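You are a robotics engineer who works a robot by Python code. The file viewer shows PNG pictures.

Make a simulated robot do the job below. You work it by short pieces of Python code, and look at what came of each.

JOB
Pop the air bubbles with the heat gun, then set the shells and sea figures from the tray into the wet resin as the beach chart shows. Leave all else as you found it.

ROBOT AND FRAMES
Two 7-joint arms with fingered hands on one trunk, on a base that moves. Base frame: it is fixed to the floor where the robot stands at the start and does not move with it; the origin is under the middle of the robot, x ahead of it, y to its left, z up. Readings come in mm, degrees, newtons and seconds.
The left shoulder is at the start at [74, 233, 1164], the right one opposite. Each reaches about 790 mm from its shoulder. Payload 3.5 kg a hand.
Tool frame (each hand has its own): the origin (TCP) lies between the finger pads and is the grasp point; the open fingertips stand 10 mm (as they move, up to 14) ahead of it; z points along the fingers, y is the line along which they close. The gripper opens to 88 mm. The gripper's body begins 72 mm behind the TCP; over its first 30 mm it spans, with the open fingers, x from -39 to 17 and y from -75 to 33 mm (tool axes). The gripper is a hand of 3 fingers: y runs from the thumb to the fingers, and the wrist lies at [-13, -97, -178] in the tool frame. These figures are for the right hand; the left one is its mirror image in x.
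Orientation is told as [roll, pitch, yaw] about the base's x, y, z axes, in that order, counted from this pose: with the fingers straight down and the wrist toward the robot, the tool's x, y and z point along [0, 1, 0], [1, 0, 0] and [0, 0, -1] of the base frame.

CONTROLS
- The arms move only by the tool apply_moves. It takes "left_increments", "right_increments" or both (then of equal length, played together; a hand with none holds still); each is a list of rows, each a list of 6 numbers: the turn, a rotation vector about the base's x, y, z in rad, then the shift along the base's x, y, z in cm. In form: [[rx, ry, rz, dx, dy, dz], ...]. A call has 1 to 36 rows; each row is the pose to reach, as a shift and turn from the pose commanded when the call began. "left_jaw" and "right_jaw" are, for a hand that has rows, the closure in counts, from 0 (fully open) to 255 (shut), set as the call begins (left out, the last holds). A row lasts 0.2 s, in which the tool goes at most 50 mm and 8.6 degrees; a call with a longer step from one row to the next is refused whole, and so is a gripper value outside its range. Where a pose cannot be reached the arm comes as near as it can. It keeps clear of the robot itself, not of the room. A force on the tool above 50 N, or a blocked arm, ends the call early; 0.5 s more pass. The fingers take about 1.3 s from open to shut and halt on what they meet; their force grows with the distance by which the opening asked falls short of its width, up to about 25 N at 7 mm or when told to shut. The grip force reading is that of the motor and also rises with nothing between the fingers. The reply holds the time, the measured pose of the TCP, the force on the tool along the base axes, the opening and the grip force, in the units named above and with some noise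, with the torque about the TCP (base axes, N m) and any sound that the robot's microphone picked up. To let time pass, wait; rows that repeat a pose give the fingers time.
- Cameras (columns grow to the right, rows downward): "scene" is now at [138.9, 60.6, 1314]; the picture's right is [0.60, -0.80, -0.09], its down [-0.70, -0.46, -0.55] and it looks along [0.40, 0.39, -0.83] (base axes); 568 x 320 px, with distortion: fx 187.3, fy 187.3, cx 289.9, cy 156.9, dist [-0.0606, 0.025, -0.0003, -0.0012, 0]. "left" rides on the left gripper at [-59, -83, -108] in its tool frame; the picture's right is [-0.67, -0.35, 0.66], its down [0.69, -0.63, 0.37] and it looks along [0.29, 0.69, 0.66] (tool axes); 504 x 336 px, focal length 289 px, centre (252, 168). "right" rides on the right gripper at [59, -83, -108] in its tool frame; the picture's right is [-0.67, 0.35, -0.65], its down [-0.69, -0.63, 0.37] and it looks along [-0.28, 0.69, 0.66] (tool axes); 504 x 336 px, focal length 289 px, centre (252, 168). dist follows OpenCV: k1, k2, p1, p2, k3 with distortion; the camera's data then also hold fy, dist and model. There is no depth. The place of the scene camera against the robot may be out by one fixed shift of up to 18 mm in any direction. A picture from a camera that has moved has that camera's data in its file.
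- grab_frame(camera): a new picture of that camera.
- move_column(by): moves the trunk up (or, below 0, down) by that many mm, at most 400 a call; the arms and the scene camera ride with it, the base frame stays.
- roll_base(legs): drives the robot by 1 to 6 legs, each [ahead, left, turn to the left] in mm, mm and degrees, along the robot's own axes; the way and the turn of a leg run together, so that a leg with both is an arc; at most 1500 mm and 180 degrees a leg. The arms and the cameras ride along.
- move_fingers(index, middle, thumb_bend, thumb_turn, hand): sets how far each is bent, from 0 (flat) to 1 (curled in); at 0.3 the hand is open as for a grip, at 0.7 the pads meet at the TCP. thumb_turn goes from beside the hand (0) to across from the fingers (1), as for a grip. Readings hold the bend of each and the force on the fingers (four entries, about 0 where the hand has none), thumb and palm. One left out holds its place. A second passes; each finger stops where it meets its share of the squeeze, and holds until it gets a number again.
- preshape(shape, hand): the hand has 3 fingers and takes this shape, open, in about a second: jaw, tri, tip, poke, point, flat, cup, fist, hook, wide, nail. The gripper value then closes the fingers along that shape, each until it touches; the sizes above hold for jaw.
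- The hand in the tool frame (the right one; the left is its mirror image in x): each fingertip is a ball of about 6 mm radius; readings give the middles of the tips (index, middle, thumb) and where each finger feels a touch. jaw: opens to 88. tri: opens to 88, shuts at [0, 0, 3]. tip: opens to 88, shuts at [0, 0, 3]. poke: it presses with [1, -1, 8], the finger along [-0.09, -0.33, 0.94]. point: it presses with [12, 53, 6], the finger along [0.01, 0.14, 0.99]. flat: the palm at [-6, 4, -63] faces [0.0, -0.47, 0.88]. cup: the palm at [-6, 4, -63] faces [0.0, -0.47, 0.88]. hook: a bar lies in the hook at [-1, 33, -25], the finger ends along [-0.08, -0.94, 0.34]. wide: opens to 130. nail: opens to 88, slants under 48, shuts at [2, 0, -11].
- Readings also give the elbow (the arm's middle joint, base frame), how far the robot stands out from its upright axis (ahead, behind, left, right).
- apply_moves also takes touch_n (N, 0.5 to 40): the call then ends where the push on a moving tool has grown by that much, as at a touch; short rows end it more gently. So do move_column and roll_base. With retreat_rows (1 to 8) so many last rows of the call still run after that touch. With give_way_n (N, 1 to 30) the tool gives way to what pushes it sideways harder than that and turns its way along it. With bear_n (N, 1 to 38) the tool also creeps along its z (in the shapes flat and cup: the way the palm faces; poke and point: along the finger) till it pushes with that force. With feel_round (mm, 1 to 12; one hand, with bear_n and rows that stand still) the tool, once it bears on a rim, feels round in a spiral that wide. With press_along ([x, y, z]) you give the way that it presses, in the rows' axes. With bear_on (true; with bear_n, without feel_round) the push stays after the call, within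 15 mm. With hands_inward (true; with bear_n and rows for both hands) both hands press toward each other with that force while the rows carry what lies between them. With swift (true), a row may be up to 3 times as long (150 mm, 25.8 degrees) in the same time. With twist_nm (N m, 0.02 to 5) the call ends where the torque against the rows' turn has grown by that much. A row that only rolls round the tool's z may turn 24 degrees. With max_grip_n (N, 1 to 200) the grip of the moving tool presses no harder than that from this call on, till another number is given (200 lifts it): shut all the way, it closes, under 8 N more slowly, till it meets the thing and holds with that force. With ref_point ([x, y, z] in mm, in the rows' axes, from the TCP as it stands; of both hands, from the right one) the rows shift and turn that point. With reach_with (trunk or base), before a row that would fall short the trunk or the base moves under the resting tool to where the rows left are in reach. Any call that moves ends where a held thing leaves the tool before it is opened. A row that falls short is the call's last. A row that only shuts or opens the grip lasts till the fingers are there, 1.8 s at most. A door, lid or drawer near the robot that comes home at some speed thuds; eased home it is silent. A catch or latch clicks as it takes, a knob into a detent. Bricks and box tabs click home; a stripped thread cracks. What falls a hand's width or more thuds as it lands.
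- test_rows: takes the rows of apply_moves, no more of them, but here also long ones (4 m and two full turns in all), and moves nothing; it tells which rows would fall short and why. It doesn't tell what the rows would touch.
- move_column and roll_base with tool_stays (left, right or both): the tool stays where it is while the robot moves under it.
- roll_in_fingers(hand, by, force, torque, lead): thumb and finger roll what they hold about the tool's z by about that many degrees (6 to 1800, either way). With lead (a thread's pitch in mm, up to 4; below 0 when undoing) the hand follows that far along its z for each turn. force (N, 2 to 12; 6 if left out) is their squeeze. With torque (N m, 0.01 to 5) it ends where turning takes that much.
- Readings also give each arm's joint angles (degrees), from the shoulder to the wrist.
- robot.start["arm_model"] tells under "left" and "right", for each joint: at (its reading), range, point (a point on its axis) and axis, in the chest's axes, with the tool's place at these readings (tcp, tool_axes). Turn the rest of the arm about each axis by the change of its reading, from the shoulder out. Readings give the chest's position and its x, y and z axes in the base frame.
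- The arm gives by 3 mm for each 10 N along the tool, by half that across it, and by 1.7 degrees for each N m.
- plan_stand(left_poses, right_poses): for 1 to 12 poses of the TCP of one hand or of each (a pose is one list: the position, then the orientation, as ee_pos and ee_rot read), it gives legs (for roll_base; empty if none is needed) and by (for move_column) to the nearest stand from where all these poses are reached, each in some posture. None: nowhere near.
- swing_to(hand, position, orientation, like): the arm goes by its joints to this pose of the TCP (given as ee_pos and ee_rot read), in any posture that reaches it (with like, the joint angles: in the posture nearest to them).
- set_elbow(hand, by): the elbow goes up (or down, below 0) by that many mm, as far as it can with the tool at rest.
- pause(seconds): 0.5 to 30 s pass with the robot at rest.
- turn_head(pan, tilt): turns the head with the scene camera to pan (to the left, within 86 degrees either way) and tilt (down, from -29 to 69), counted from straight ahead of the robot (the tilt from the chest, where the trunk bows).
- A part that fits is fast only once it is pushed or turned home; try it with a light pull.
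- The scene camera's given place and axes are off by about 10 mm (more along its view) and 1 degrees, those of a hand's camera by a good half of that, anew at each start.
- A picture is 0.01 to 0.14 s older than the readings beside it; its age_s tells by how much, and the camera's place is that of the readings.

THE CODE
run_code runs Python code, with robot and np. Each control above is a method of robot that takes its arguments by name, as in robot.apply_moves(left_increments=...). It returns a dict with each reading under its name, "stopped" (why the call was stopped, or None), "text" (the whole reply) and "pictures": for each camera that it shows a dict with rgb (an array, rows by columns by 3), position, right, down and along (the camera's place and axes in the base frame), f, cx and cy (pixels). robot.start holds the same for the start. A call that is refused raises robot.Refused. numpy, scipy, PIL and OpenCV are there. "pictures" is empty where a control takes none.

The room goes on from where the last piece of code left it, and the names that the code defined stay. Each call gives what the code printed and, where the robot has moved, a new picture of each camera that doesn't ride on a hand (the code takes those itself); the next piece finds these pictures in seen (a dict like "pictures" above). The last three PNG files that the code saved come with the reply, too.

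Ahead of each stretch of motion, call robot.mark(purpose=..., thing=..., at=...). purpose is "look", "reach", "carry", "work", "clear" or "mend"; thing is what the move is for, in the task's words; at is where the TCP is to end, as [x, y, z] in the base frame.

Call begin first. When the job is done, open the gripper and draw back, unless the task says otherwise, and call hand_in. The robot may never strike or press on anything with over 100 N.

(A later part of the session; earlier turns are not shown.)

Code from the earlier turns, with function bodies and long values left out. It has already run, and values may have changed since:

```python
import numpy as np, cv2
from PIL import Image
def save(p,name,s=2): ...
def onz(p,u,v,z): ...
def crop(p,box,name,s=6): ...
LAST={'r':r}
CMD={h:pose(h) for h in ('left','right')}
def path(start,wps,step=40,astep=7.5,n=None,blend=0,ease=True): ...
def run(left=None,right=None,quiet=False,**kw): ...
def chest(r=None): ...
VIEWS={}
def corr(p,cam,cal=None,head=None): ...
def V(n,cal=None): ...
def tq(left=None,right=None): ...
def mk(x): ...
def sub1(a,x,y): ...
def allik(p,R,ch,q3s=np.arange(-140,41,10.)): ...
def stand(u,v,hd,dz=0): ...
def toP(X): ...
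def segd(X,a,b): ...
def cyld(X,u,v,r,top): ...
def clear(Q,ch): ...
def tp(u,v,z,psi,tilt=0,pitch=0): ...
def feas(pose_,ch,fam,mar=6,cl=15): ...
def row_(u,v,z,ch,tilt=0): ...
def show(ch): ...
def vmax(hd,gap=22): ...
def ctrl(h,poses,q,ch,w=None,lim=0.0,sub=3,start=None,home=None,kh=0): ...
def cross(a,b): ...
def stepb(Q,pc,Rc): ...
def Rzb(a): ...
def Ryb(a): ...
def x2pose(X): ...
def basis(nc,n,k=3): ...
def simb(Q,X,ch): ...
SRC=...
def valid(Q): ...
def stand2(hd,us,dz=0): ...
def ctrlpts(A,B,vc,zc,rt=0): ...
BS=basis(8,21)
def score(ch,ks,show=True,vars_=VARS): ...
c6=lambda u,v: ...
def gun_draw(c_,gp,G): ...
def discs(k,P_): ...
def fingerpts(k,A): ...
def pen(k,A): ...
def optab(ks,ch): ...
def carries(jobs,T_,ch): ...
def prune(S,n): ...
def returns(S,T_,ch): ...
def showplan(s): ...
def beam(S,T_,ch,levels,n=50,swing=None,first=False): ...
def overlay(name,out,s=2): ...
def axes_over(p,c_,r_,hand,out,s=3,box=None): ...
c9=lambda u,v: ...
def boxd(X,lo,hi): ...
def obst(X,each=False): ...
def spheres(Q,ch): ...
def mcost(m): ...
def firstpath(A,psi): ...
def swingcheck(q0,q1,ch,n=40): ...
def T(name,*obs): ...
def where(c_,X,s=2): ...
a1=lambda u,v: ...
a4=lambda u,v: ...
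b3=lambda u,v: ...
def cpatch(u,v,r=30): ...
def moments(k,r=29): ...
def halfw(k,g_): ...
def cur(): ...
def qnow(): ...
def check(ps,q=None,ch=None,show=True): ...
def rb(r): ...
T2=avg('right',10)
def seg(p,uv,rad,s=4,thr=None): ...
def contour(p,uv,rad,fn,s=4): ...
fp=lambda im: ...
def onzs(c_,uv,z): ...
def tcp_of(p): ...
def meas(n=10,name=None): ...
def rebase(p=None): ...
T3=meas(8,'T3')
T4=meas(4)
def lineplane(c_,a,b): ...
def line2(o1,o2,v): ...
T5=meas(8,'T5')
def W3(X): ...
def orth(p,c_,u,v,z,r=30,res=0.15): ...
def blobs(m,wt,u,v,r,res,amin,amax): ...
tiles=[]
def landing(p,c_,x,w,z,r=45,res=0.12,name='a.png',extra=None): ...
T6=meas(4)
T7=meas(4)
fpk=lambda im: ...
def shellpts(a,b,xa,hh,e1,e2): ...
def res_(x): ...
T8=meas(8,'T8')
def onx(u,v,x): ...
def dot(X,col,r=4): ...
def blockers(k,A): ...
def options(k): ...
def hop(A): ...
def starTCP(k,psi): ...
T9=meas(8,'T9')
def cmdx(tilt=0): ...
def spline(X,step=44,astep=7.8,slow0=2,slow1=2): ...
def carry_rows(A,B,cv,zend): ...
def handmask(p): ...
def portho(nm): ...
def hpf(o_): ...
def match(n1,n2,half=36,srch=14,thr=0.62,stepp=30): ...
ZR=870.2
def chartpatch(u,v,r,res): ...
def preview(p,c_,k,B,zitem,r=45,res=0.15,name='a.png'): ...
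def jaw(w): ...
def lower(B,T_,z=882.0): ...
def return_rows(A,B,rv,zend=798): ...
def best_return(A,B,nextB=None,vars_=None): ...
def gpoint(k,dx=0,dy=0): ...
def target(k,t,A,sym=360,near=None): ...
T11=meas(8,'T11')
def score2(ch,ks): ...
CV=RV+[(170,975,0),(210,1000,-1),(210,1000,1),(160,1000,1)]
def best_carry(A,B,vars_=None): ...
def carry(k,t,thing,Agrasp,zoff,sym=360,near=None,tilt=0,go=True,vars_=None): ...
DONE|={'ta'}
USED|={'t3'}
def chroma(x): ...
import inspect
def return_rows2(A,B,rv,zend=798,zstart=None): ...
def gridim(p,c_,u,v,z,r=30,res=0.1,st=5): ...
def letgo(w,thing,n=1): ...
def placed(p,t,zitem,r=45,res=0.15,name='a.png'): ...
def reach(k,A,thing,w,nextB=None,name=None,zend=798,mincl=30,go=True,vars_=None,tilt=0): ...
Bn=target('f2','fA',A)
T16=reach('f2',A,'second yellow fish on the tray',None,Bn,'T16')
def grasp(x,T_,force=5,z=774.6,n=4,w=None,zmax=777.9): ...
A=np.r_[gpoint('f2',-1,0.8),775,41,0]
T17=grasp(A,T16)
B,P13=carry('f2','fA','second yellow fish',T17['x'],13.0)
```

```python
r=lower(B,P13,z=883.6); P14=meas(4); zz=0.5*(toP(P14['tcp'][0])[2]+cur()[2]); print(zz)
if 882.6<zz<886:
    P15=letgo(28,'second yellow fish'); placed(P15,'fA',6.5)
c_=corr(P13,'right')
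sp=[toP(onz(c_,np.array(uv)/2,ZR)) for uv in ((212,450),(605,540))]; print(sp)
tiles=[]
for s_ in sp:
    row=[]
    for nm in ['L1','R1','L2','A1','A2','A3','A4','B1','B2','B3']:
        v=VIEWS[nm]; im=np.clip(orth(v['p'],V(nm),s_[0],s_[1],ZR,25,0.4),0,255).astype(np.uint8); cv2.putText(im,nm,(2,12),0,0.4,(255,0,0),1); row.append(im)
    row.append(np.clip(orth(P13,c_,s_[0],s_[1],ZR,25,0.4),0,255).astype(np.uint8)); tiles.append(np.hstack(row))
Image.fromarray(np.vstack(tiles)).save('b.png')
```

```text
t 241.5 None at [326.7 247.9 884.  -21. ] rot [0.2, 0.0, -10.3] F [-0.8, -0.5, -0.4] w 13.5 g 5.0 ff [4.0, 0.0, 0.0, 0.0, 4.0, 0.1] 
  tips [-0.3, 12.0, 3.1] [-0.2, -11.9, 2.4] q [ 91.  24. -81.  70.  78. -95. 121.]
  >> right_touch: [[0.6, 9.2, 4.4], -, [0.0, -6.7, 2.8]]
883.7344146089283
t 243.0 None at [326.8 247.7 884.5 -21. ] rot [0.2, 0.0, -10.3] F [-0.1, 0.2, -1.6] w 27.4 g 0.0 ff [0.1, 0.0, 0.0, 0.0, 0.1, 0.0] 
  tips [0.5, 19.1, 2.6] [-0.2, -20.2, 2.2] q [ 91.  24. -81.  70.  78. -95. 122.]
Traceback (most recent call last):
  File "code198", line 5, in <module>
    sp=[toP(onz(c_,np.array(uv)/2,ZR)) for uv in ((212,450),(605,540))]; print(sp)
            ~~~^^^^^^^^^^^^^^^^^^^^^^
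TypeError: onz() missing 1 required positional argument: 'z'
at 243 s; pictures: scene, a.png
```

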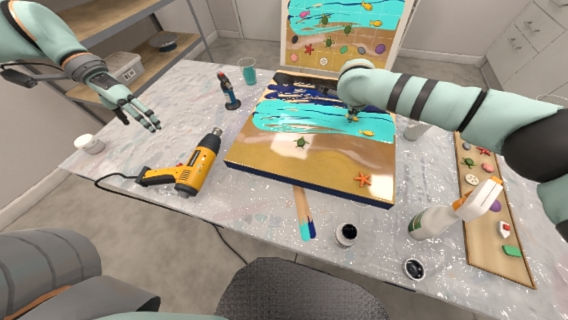

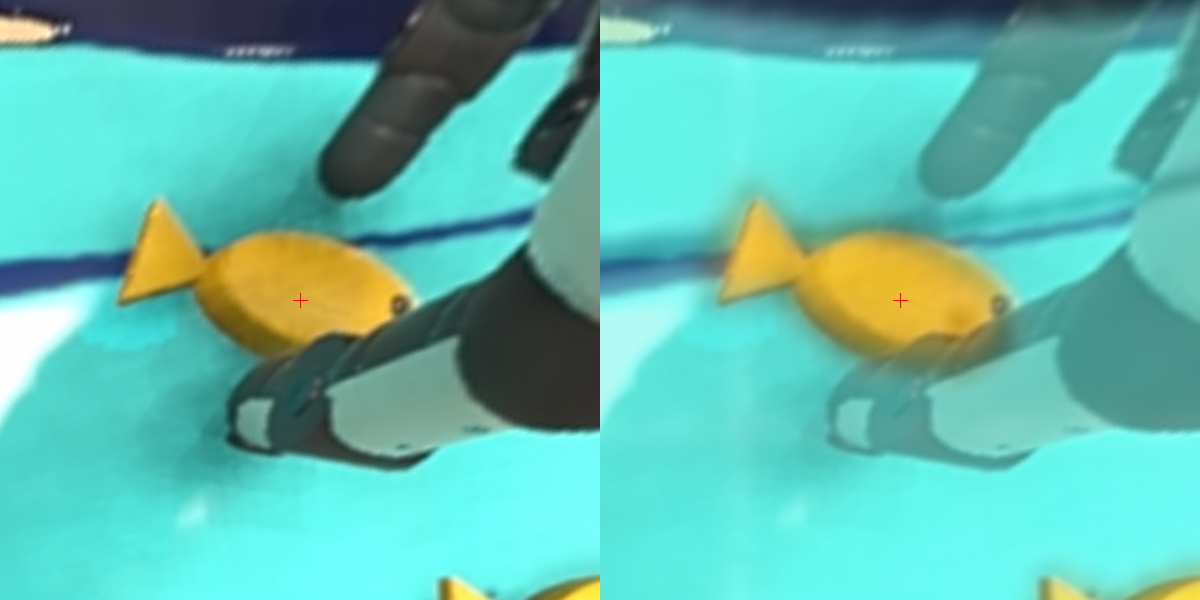

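```python
DONE.add('f2'); USED.add('fA')
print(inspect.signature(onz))
sp=[toP(onz(c_,uv[0]/2,uv[1]/2,ZR)) for uv in ((212,450),(605,540))]; print(sp)
tiles=[]
for s_ in sp:
    row=[]
    for nm in ['L1','R1','L2','A1','A2','A3','A4','B1','B2','B3']:
        v=VIEWS[nm]; im=np.clip(orth(v['p'],V(nm),s_[0],s_[1],ZR,25,0.4),0,255).astype(np.uint8); cv2.putText(im,nm,(2,12),0,0.4,(255,0,0),1); row.append(im)
    row.append(np.clip(orth(P13,c_,s_[0],s_[1],ZR,25,0.4),0,255).astype(np.uint8)); tiles.append(np.hstack(row))
Image.fromarray(np.vstack(tiles)).save('b.png')
Image.fromarray(np.hstack([np.clip(orth(P13,c_,s_[0],s_[1],ZR,12,0.05),0,255).astype(np.uint8) for s_ in sp])).save('a.png')
```

```text
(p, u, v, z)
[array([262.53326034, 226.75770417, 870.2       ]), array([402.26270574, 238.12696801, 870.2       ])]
at 243 s; pictures: b.png, a.png
```

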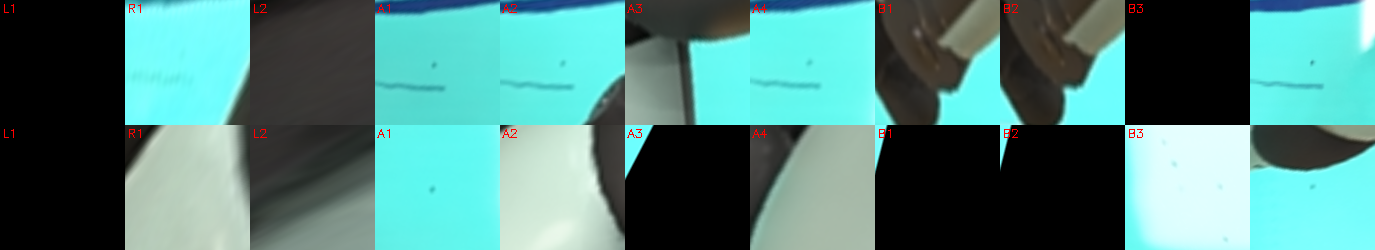

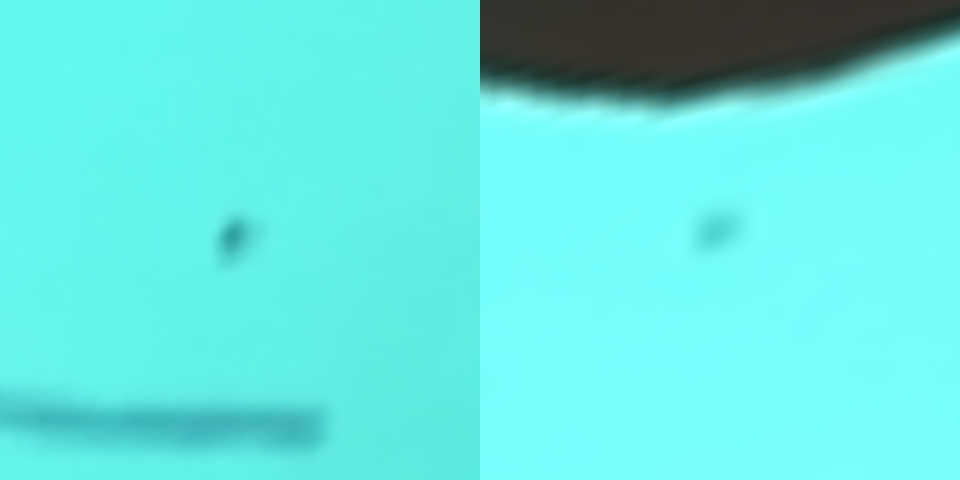

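```python
save(VIEWS['B1']['p'],'a.png',3); save(VIEWS['B3']['p'],'b.png',3); save(VIEWS['A1']['p'],'c.png',3)
print([ (n,VIEWS[n]['r']['t']) for n in VIEWS])
```

```text
[('L0', 0.0), ('R0', 0.0), ('S0', 0.0), ('S1', 0.0), ('L1', 3.8), ('R1', 3.8), ('S2', 3.8), ('R2', 5.4), ('L2', 13.4), ('S3', 13.4), ('L3', 17.7), ('R3', 25.5), ('R4', 29.2), ('S5', 29.2), ('R5', 32.6), ('A1', 125.4), ('A2', 126.9), ('A3', 129.3), ('A4', 131.4), ('C1', 178.5), ('T1', 159.9), ('T2', 163.7), ('T3', 165.7), ('T4', 167.5), ('T5', 170.9), ('T7', 175.2), ('T8', 178.5), ('B1', 178.5), ('B2', 178.5), ('B3', 178.5), ('T9', 182.6), ('P1', 189.0), ('P2', 190.4), ('T11', 199.0), ('T13', 216.0), ('T16', 231.6)]
at 243 s; pictures: a.png, b.png, c.png
```

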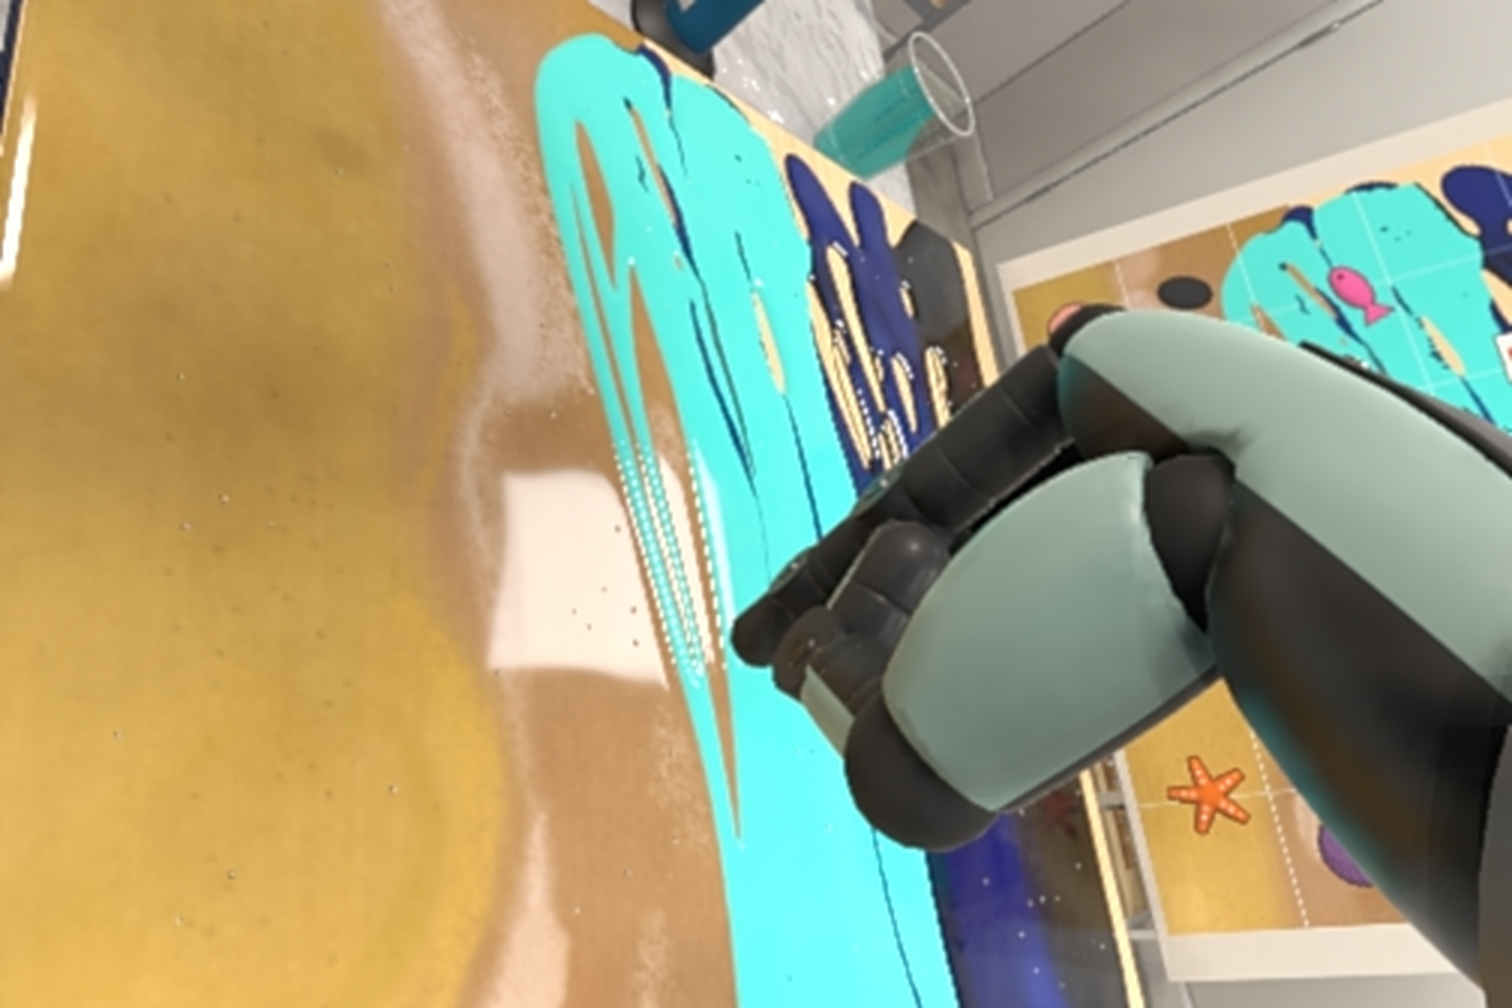

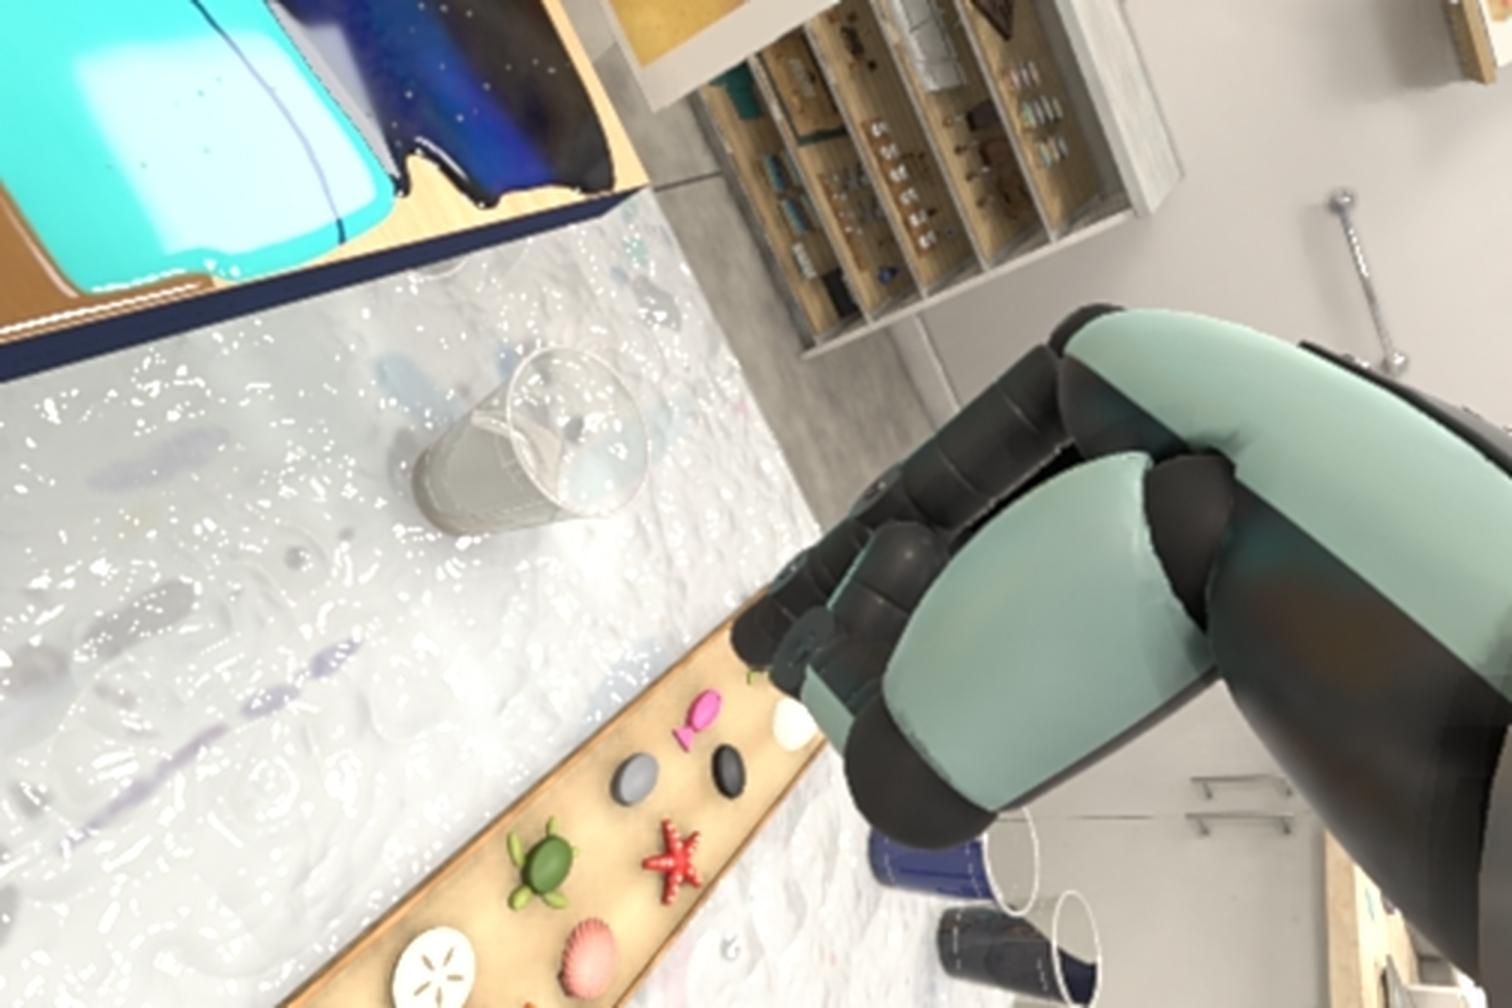

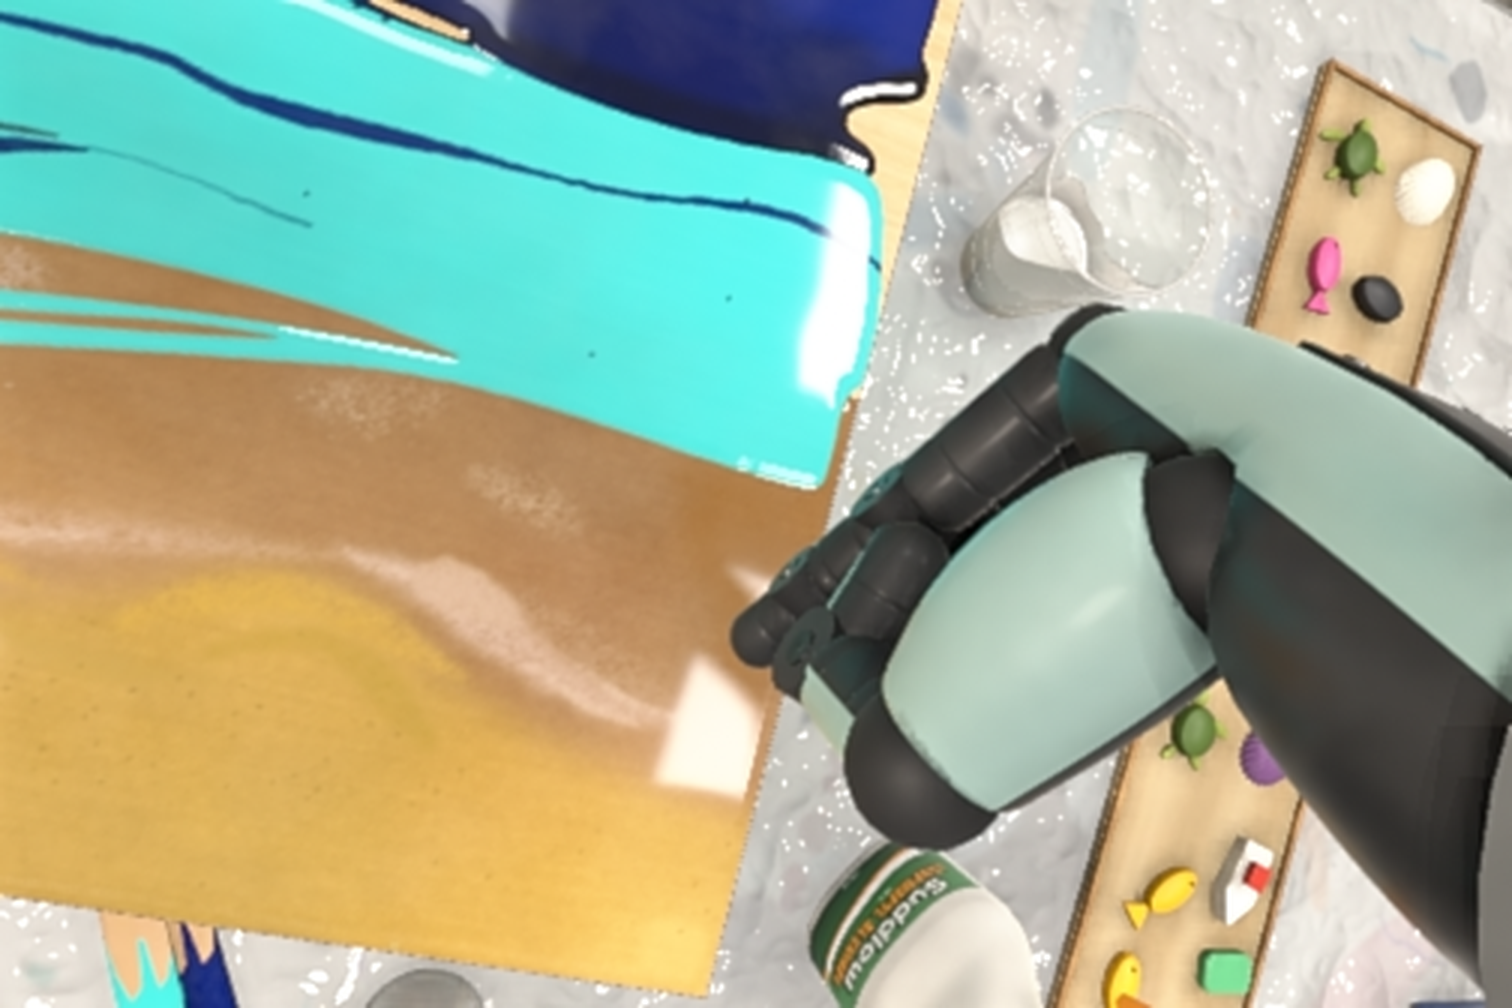

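```python
for nm in ['T1','T2','T3','T4','T5','T6','T7','T8','T9','T10','T11','T12']:
    p=globals().get(nm)
    try:
        r_=p.get('r') or VIEWS[nm]['r']; print(nm,r_['t'],toP(np.array(r_['right_ee_pos'])).round(1),r_['right_ee_rot'],r_['right_width'],r_['right_fingertips'])
    except Exception as e: print(nm,'?',e)
def sheet(ps,name,s=1.5):
    ims=[cv2.resize(p['rgb'],None,fx=s,fy=s,interpolation=cv2.INTER_CUBIC) for p in ps]
    if len(ims)%2: ims.append(ims[0]*0)
    Image.fromarray(np.vstack([np.hstack(ims[i:i+2]) for i in range(0,len(ims),2)])).save(name)
sheet([T2,T3,T4,T5],'a.png'); sheet([T6,T7,T8,T9],'b.png')
```

```text
T1 159.9 [772.3 120.3 880.1] [0.0, 0.0, 40.6] 82.2 [[-0.7, 48.5, 1.4], [-7.3, -2.3, -38.7], [0.2, -49.8, 0.1]]
T2 163.7 [772.2 121.5 799.8] [0.1, 0.1, -27.2] 60.5 [[0.2, 35.8, 2.6], [-6.9, -3.8, -39.6], [0.1, -35.5, 2.9]]
T3 165.7 [776.1 121.9 775.6] [0.1, 0.0, -27.1] 60.3 [[0.2, 35.8, 2.6], [-6.9, -3.8, -39.6], [0.1, -35.5, 2.9]]
T4 167.5 [772.9 121.  777.1] [0.1, 0.1, -27.1] 27.3 [[-0.7, 16.6, 3.1], [-7.0, -2.7, -41.8], [0.3, -21.8, 2.8]]
T5 170.9 [769.7 121.  793.5] [-17.9, 0.0, -83.4] 39.5 [[-1.0, 26.6, 3.0], [-7.4, -3.4, -39.4], [0.3, -25.7, 2.1]]
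T6 174.2 [770.  118.6 777.7] [-17.9, 0.0, -83.2] 25.7 [[1.4, 15.7, 3.3], [-7.3, -3.1, -45.3], [0.6, -18.0, 2.5]]
T7 175.2 [769.5 119.2 788.9] [-18.0, -0.1, -83.3] 12.7 [[-0.4, 11.8, 3.1], [-6.9, -3.0, -39.0], [0.0, -13.6, 3.2]]
T8 178.5 [769.2 119.7 796.9] [-18.0, -0.2, -83.4] 42.0 [[0.9, 27.1, -11.0], [-8.3, -3.7, -39.7], [1.1, -27.1, -11.5]]
T9 182.6 [781.6 190.4 796.9] [-0.1, 0.0, 2.1] 40.5 [[0.8, 26.3, 3.1], [-8.2, -2.3, -39.0], [0.2, -27.1, 2.3]]
T10 185.7 [782.3 195.1 775.1] [-0.1, 0.1, 1.9] 19.1 [[-0.6, 13.5, 2.4], [-6.8, -3.4, -42.1], [-0.7, -14.7, 2.9]]
T11 199.0 [718.3 116.3 798.3] [0.1, -0.3, 96.0] 34.3 [[0.7, 21.8, 3.1], [-7.2, -2.4, -39.6], [0.2, -23.2, 2.0]]
T12 202.5 [721.3 117.4 777.8] [0.1, -0.3, 96.0] 17.3 [[-0.1, 13.7, 2.6], [-6.4, -3.2, -45.5], [-0.8, -16.0, 4.0]]
at 243 s; pictures: a.png, b.png
```

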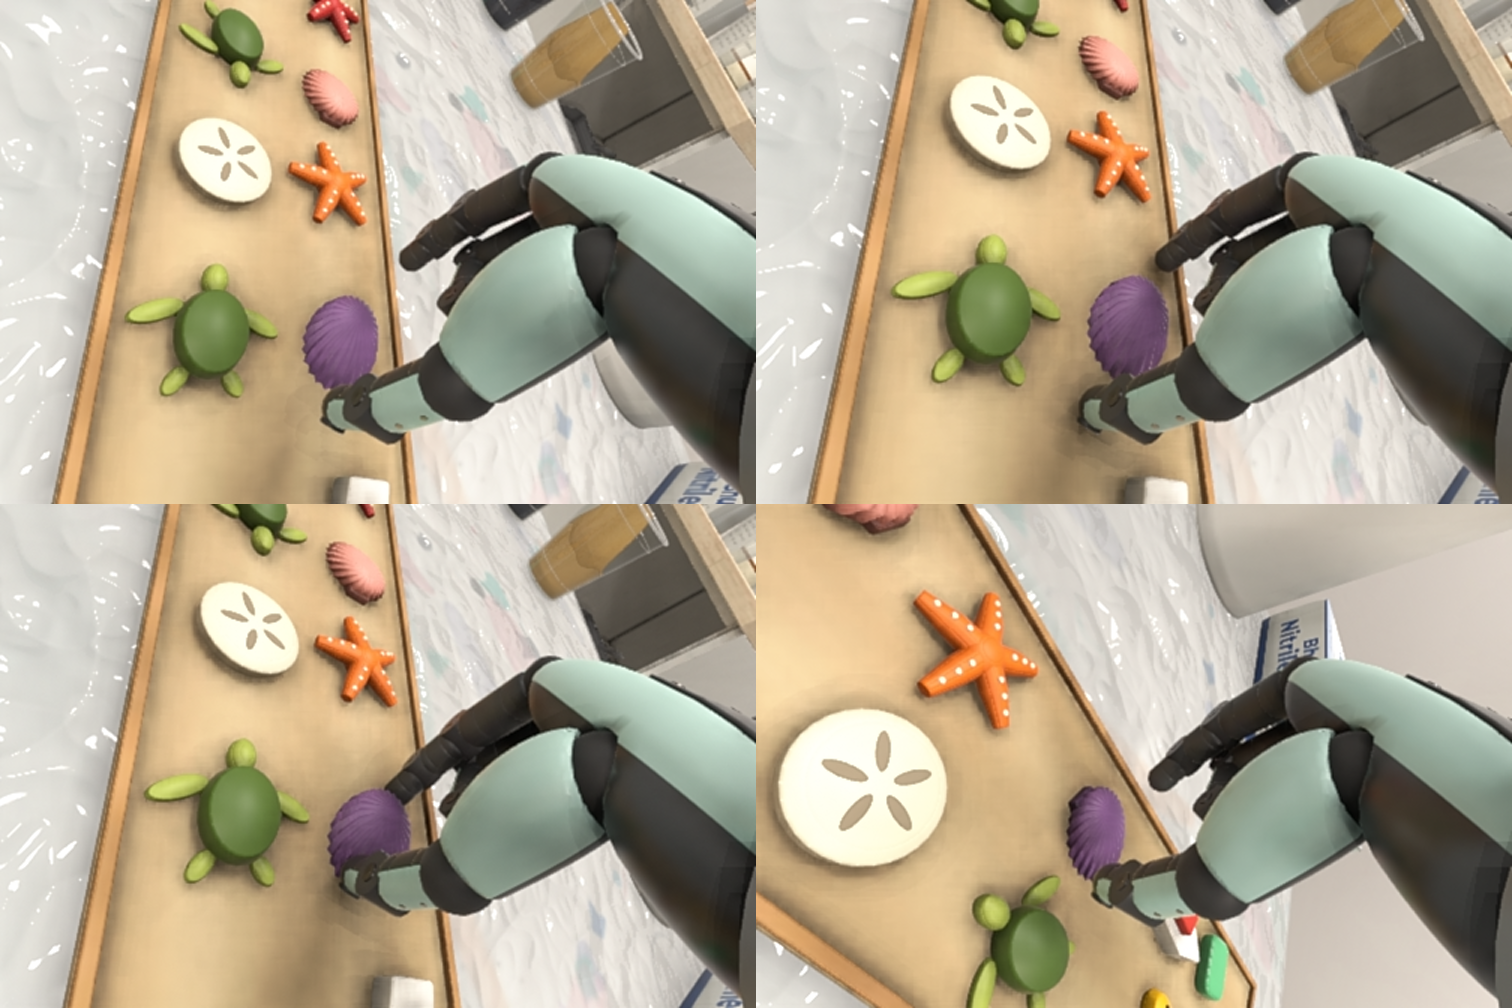

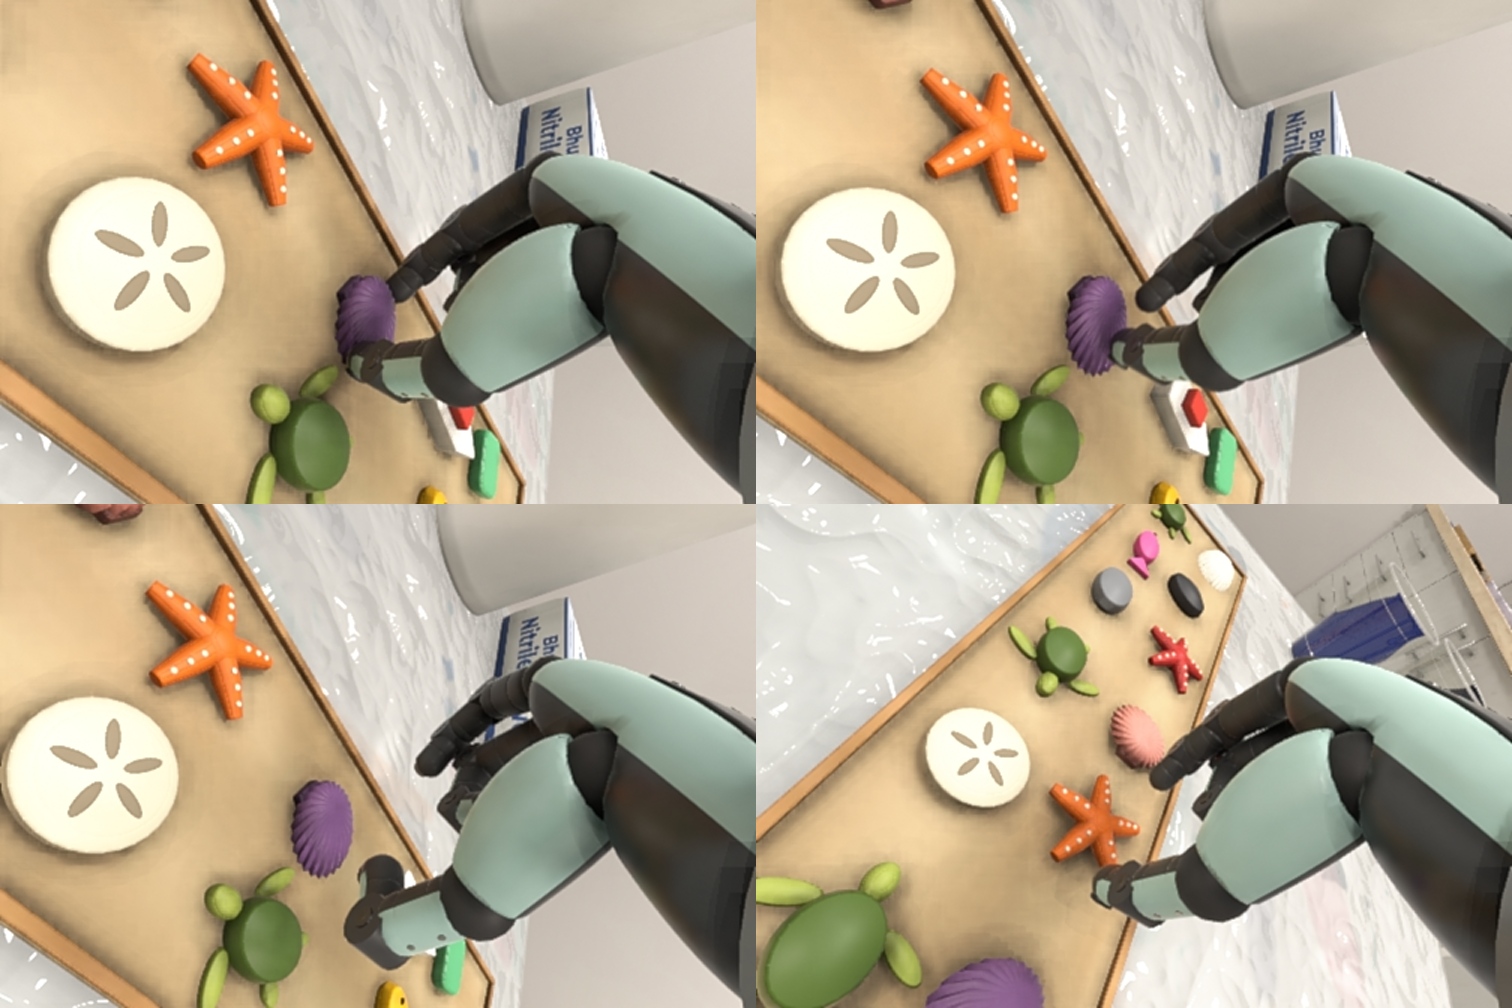

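```python
def evalopt(k,t,psi,tilt,q0,B0,ch,zA=775,zB=884,sym=360,near=None,off=(0,0),rvs=None):
    A=np.r_[np.array(SRC[k][:2])+off,zA,psi,tilt]; Bn=target(k,t,A,sym,near); Bn[2]=zB; best=None
    for rv in (rvs or CV):
        Qe,m=simb(q0[None],(BS@ctrlpts(A[None],np.array([B0],float),*rv))[:,::-1],ch); c=mcost(m)[0]
        if c>=1e4:
            if best is None or best[0]>=1e4: best=(1e4,rv,None,round(m['cl'][0]),round(m['mar'][0]),round(m['err'][0]),Qe[0].round(),None)
            continue
        for cv in CV:
            Q2,m2=simb(Qe,BS@ctrlpts(A[None],Bn[None],*cv),ch); c2=mcost(m2)[0]
            if best is None or c+c2<best[0]: best=(round(c+c2),rv,cv,(round(m['cl'][0]),round(m2['cl'][0])),(round(m['mar'][0]),round(m2['mar'][0])),round(m2['err'][0]),Qe[0].round(),Q2[0].round())
    return best,Bn
ch=chest(); B0=cmdx()
for tilt in (0,-7):
  for psi in (-115,-107,-100,-93,-85,-75,-65,-50,20,35):
    b,Bn=evalopt('purple','purple',psi,tilt,qnow(),B0,ch,761,870,360,psi+131); print(tilt,psi,round(Bn[3]),b)
```

```text
0 -115 16 (10000.0, (160, 1000, 1), None, 50, -19, 2, array([  76.,   61.,  -99.,   73.,  107., -101.,  180.]), None)
0 -107 24 (10000.0, (160, 1000, 1), None, 38, -14, 2, array([ 75.,  63., -97.,  77., 100., -99., 176.]), None)
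0 -100 31 (10000.0, (160, 1000, 1), None, 29, -9, 2, array([ 73.,  65., -96.,  81.,  95., -97., 172.]), None)
0 -93 38 (10000.0, (160, 1000, 1), None, 21, -4, 2, array([ 72.,  67., -94.,  84.,  89., -95., 167.]), None)
0 -85 46 (10000.0, (160, 1000, 1), None, 17, 3, 2, array([ 70.,  69., -93.,  88.,  82., -92., 162.]), None)
0 -75 56 (10000.0, (160, 1000, 1), None, 17, 11, 2, array([ 67.,  72., -90.,  92.,  75., -87., 154.]), None)
0 -65 66 (10000.0, (160, 1000, 1), None, 22, 19, 2, array([ 64.,  74., -88.,  95.,  67., -81., 145.]), None)
0 -50 81 (65, (160, 1000, 1), (210, 1000, -1), (35, 37), (30, 28), 7, array([ 59.,  78., -84.,  98.,  57., -71., 131.]), array([ 75.,  59., -73., 100., 115., -54., -18.]))
0 20 151 (10015, (210, 975, 0), (160, 1000, 1), (73, 21), (47, 7), 3, array([ 41.,  83., -65.,  86., 108., -22., -13.]), array([  76.,   36.,  -62.,   68.,  152., -120.,  -63.]))
0 35 166 (10016, (210, 1000, 1), (160, 1000, 1), (72, 19), (34, 1), 2, array([ 35.,  79., -52.,  78., 128., -38., -42.]), array([  77.,   31.,  -61.,   63.,  156., -135.,  -66.]))
-7 -115 16 (10000.0, (160, 1000, 1), None, 56, -15, 2, array([  76.,   58.,  -99.,   65.,  114., -105.,  173.]), None)
-7 -107 24 (10000.0, (160, 1000, 1), None, 53, -10, 2, array([  75.,   60.,  -97.,   70.,  107., -103.,  169.]), None)
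-7 -100 31 (59, (170, 975, 0), (210, 1000, -1), (47, 40), (5, 7), 4, array([  73.,   62.,  -94.,   74.,  101., -102.,  165.]), array([ 76.,  57., -78., 119.,  62., -73.,  78.]))
-7 -93 38 (61, (170, 975, 0), (210, 1000, -1), (36, 39), (10, 11), 4, array([  72.,   64.,  -93.,   78.,   96., -100.,  161.]), array([ 75.,  59., -77., 118.,  63., -66.,  67.]))
-7 -85 46 (79, (170, 975, 0), (250, 1030, -1), (26, 35), (16, 17), 4, array([ 70.,  66., -92.,  82.,  89., -97., 156.]), array([ 72.,  59., -73., 117.,  67., -61.,  53.]))
-7 -75 56 (10000.0, (160, 1000, 1), None, 18, 12, 2, array([ 69.,  68., -91.,  87.,  82., -93., 149.]), None)
-7 -65 66 (10000.0, (160, 1000, 1), None, 17, 20, 2, array([ 67.,  71., -89.,  91.,  74., -88., 141.]), None)
-7 -50 81 (10000.0, (160, 1000, 1), None, 23, 30, 2, array([ 62.,  75., -86.,  95.,  63., -78., 128.]), None)
-7 20 151 (59, (170, 975, 0), (170, 975, 0), (52, 31), (38, 7), 5, array([ 47.,  85., -74.,  91.,  75., -18.,  16.]), array([  77.,   41.,  -67.,   73.,  151., -108.,  -74.]))
-7 35 166 (10015, (210, 975, 0), (210, 975, 0), (69, 17), (46, 1), 2, array([ 39.,  82., -61.,  85., 118., -26., -38.]), array([  75.,   35.,  -60.,   67.,  154., -128.,  -75.]))
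at 243 s; pictures: none, as the robot has not moved
```

```python
Image.fromarray(np.hstack([gridim(T8,corr(T8,'right'),775,120,768,r=40,res=0.13),gridim(T9,corr(T9,'right'),775,120,768,r=40,res=0.13)])).save('a.png')
Image.fromarray(np.hstack([gridim(T11,corr(T11,'right'),775,120,768,r=40,res=0.13),gridim(T16,corr(T16,'right'),775,120,768,r=40,res=0.13)])).save('b.png')
crop(T8,(170,130,340,320),'c.png',6)
```

```text
at 243 s; pictures: a.png, b.png, c.png
```

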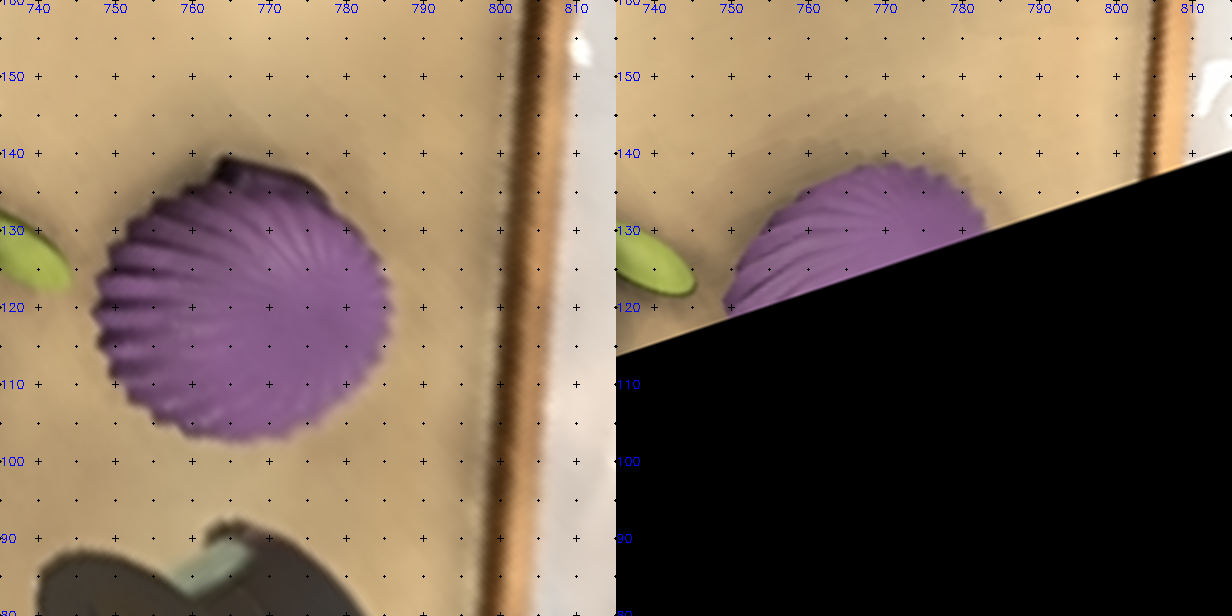

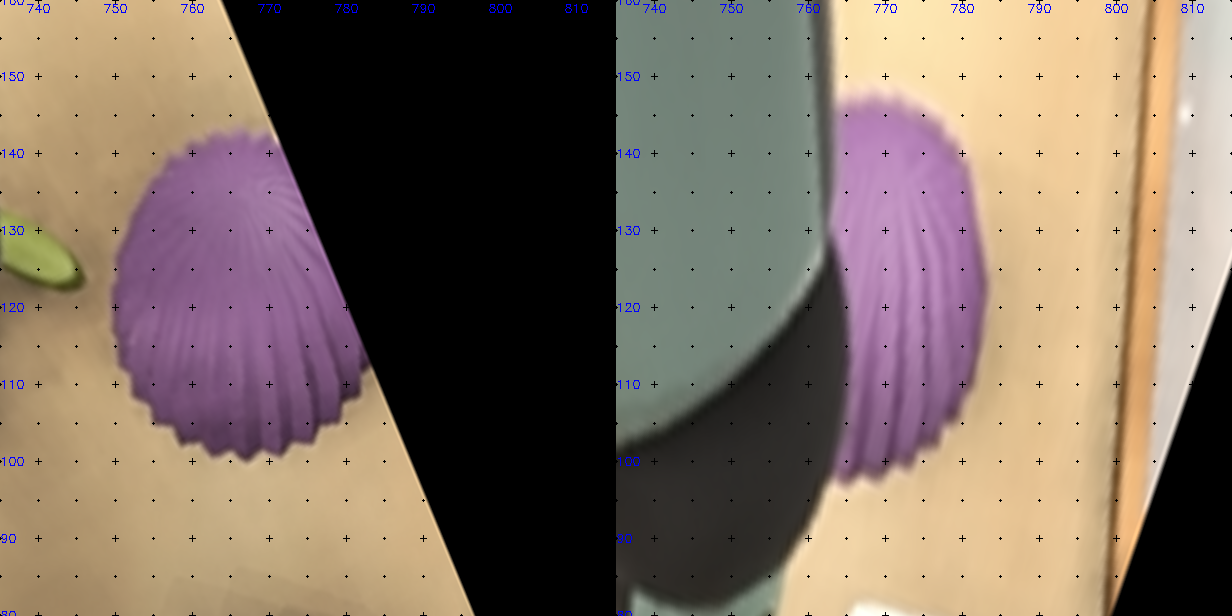

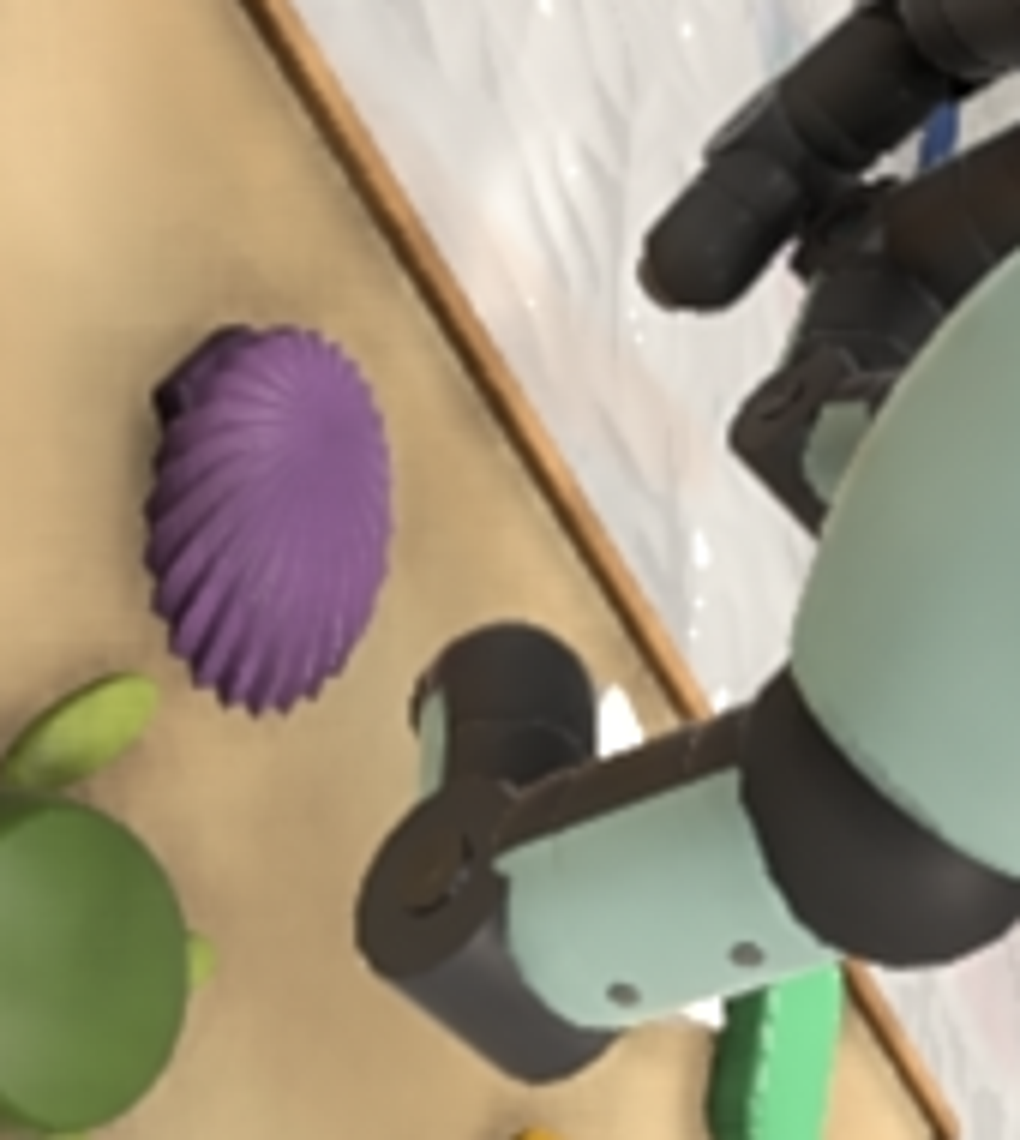

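```python
SRC['purple']=(766,119.5,73)
def nailTCP(u,v,psi,tilt=0):
    P_,R_=tp(u,v,770,psi,tilt); return toP(P_-R_@[1.0,0,-11.2])[:2]
g_=gpoint('purple',1.5,0.8); A=np.r_[nailTCP(*g_,-98,-7),770,-98,-7]; Bn=target('purple','purple',A,360,33); Bn[2]=870; print(g_,A,Bn)
T18=reach('purple',A,'purple shell on the tray',None,Bn,'T18',zend=796,vars_=CV)
if T18 is not None:
    save(T18,'b.png',2)
    r=robot.preshape(shape='nail',hand='right'); LAST['r']=r; rb(r); print(r['right_fingertips'])
    T19=meas(10,'T19'); save(T19,'b.png',2); print(toP(T19['tcp'][0]).round(1))
    Image.fromarray(np.hstack([gridim(T18,V('T18'),770,120,768,r=40,res=0.13),gridim(T19,V('T19'),770,120,768,r=40,res=0.13)])).save('a.png')
```

```text
[765.67351375 121.1683545 ] [765.34541556 118.83381456 770.         -98.          -7.        ] [417.23222256 112.24303583 870.          33.          -7.        ]
(170, 975, 0) c 27 cl 42 mar 6 then [35. 53. 37.]
n 17 err 0.0 cl {'bottle': 42} mar 6 q7 dq 8 end [  76.   66.  -94.   80.  103. -106.  166.]
every row is in reach
t 247.6 None at [765.4 120.9 796.7 -97.6] rot [-6.8, -0.3, -86.9] F [-0.2, -0.6, 0.5] w 27.5 g 0.0 ff [0.1, 0.0, 0.1, 0.1, 0.0, 0.0] 
  tips [0.5, 19.1, 2.6] [-0.2, -20.2, 2.2] q [  78.   66.  -96.   81.  103. -105.  166.]
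[763.2 120.6 795.2]
t 248.5 None at [765.1 120.8 797.2 -98. ] rot [-7.0, 0.0, -87.3] F [1.0, 0.1, -0.3] w 78.0 g 0.0 ff [0.0, 0.0, 0.0, 0.0, 0.1, 0.1] 
  tips [-0.6, 46.1, 2.8] [-0.2, -48.8, 0.9] q [  78.   66.  -96.   80.  104. -105.  166.]
[[-0.6, 46.1, 2.8], [-7.0, -4.5, -39.9], [-0.2, -48.8, 0.9]]
[763.2 120.9 796.1]
at 249 s; pictures: scene, b.png, a.png
```

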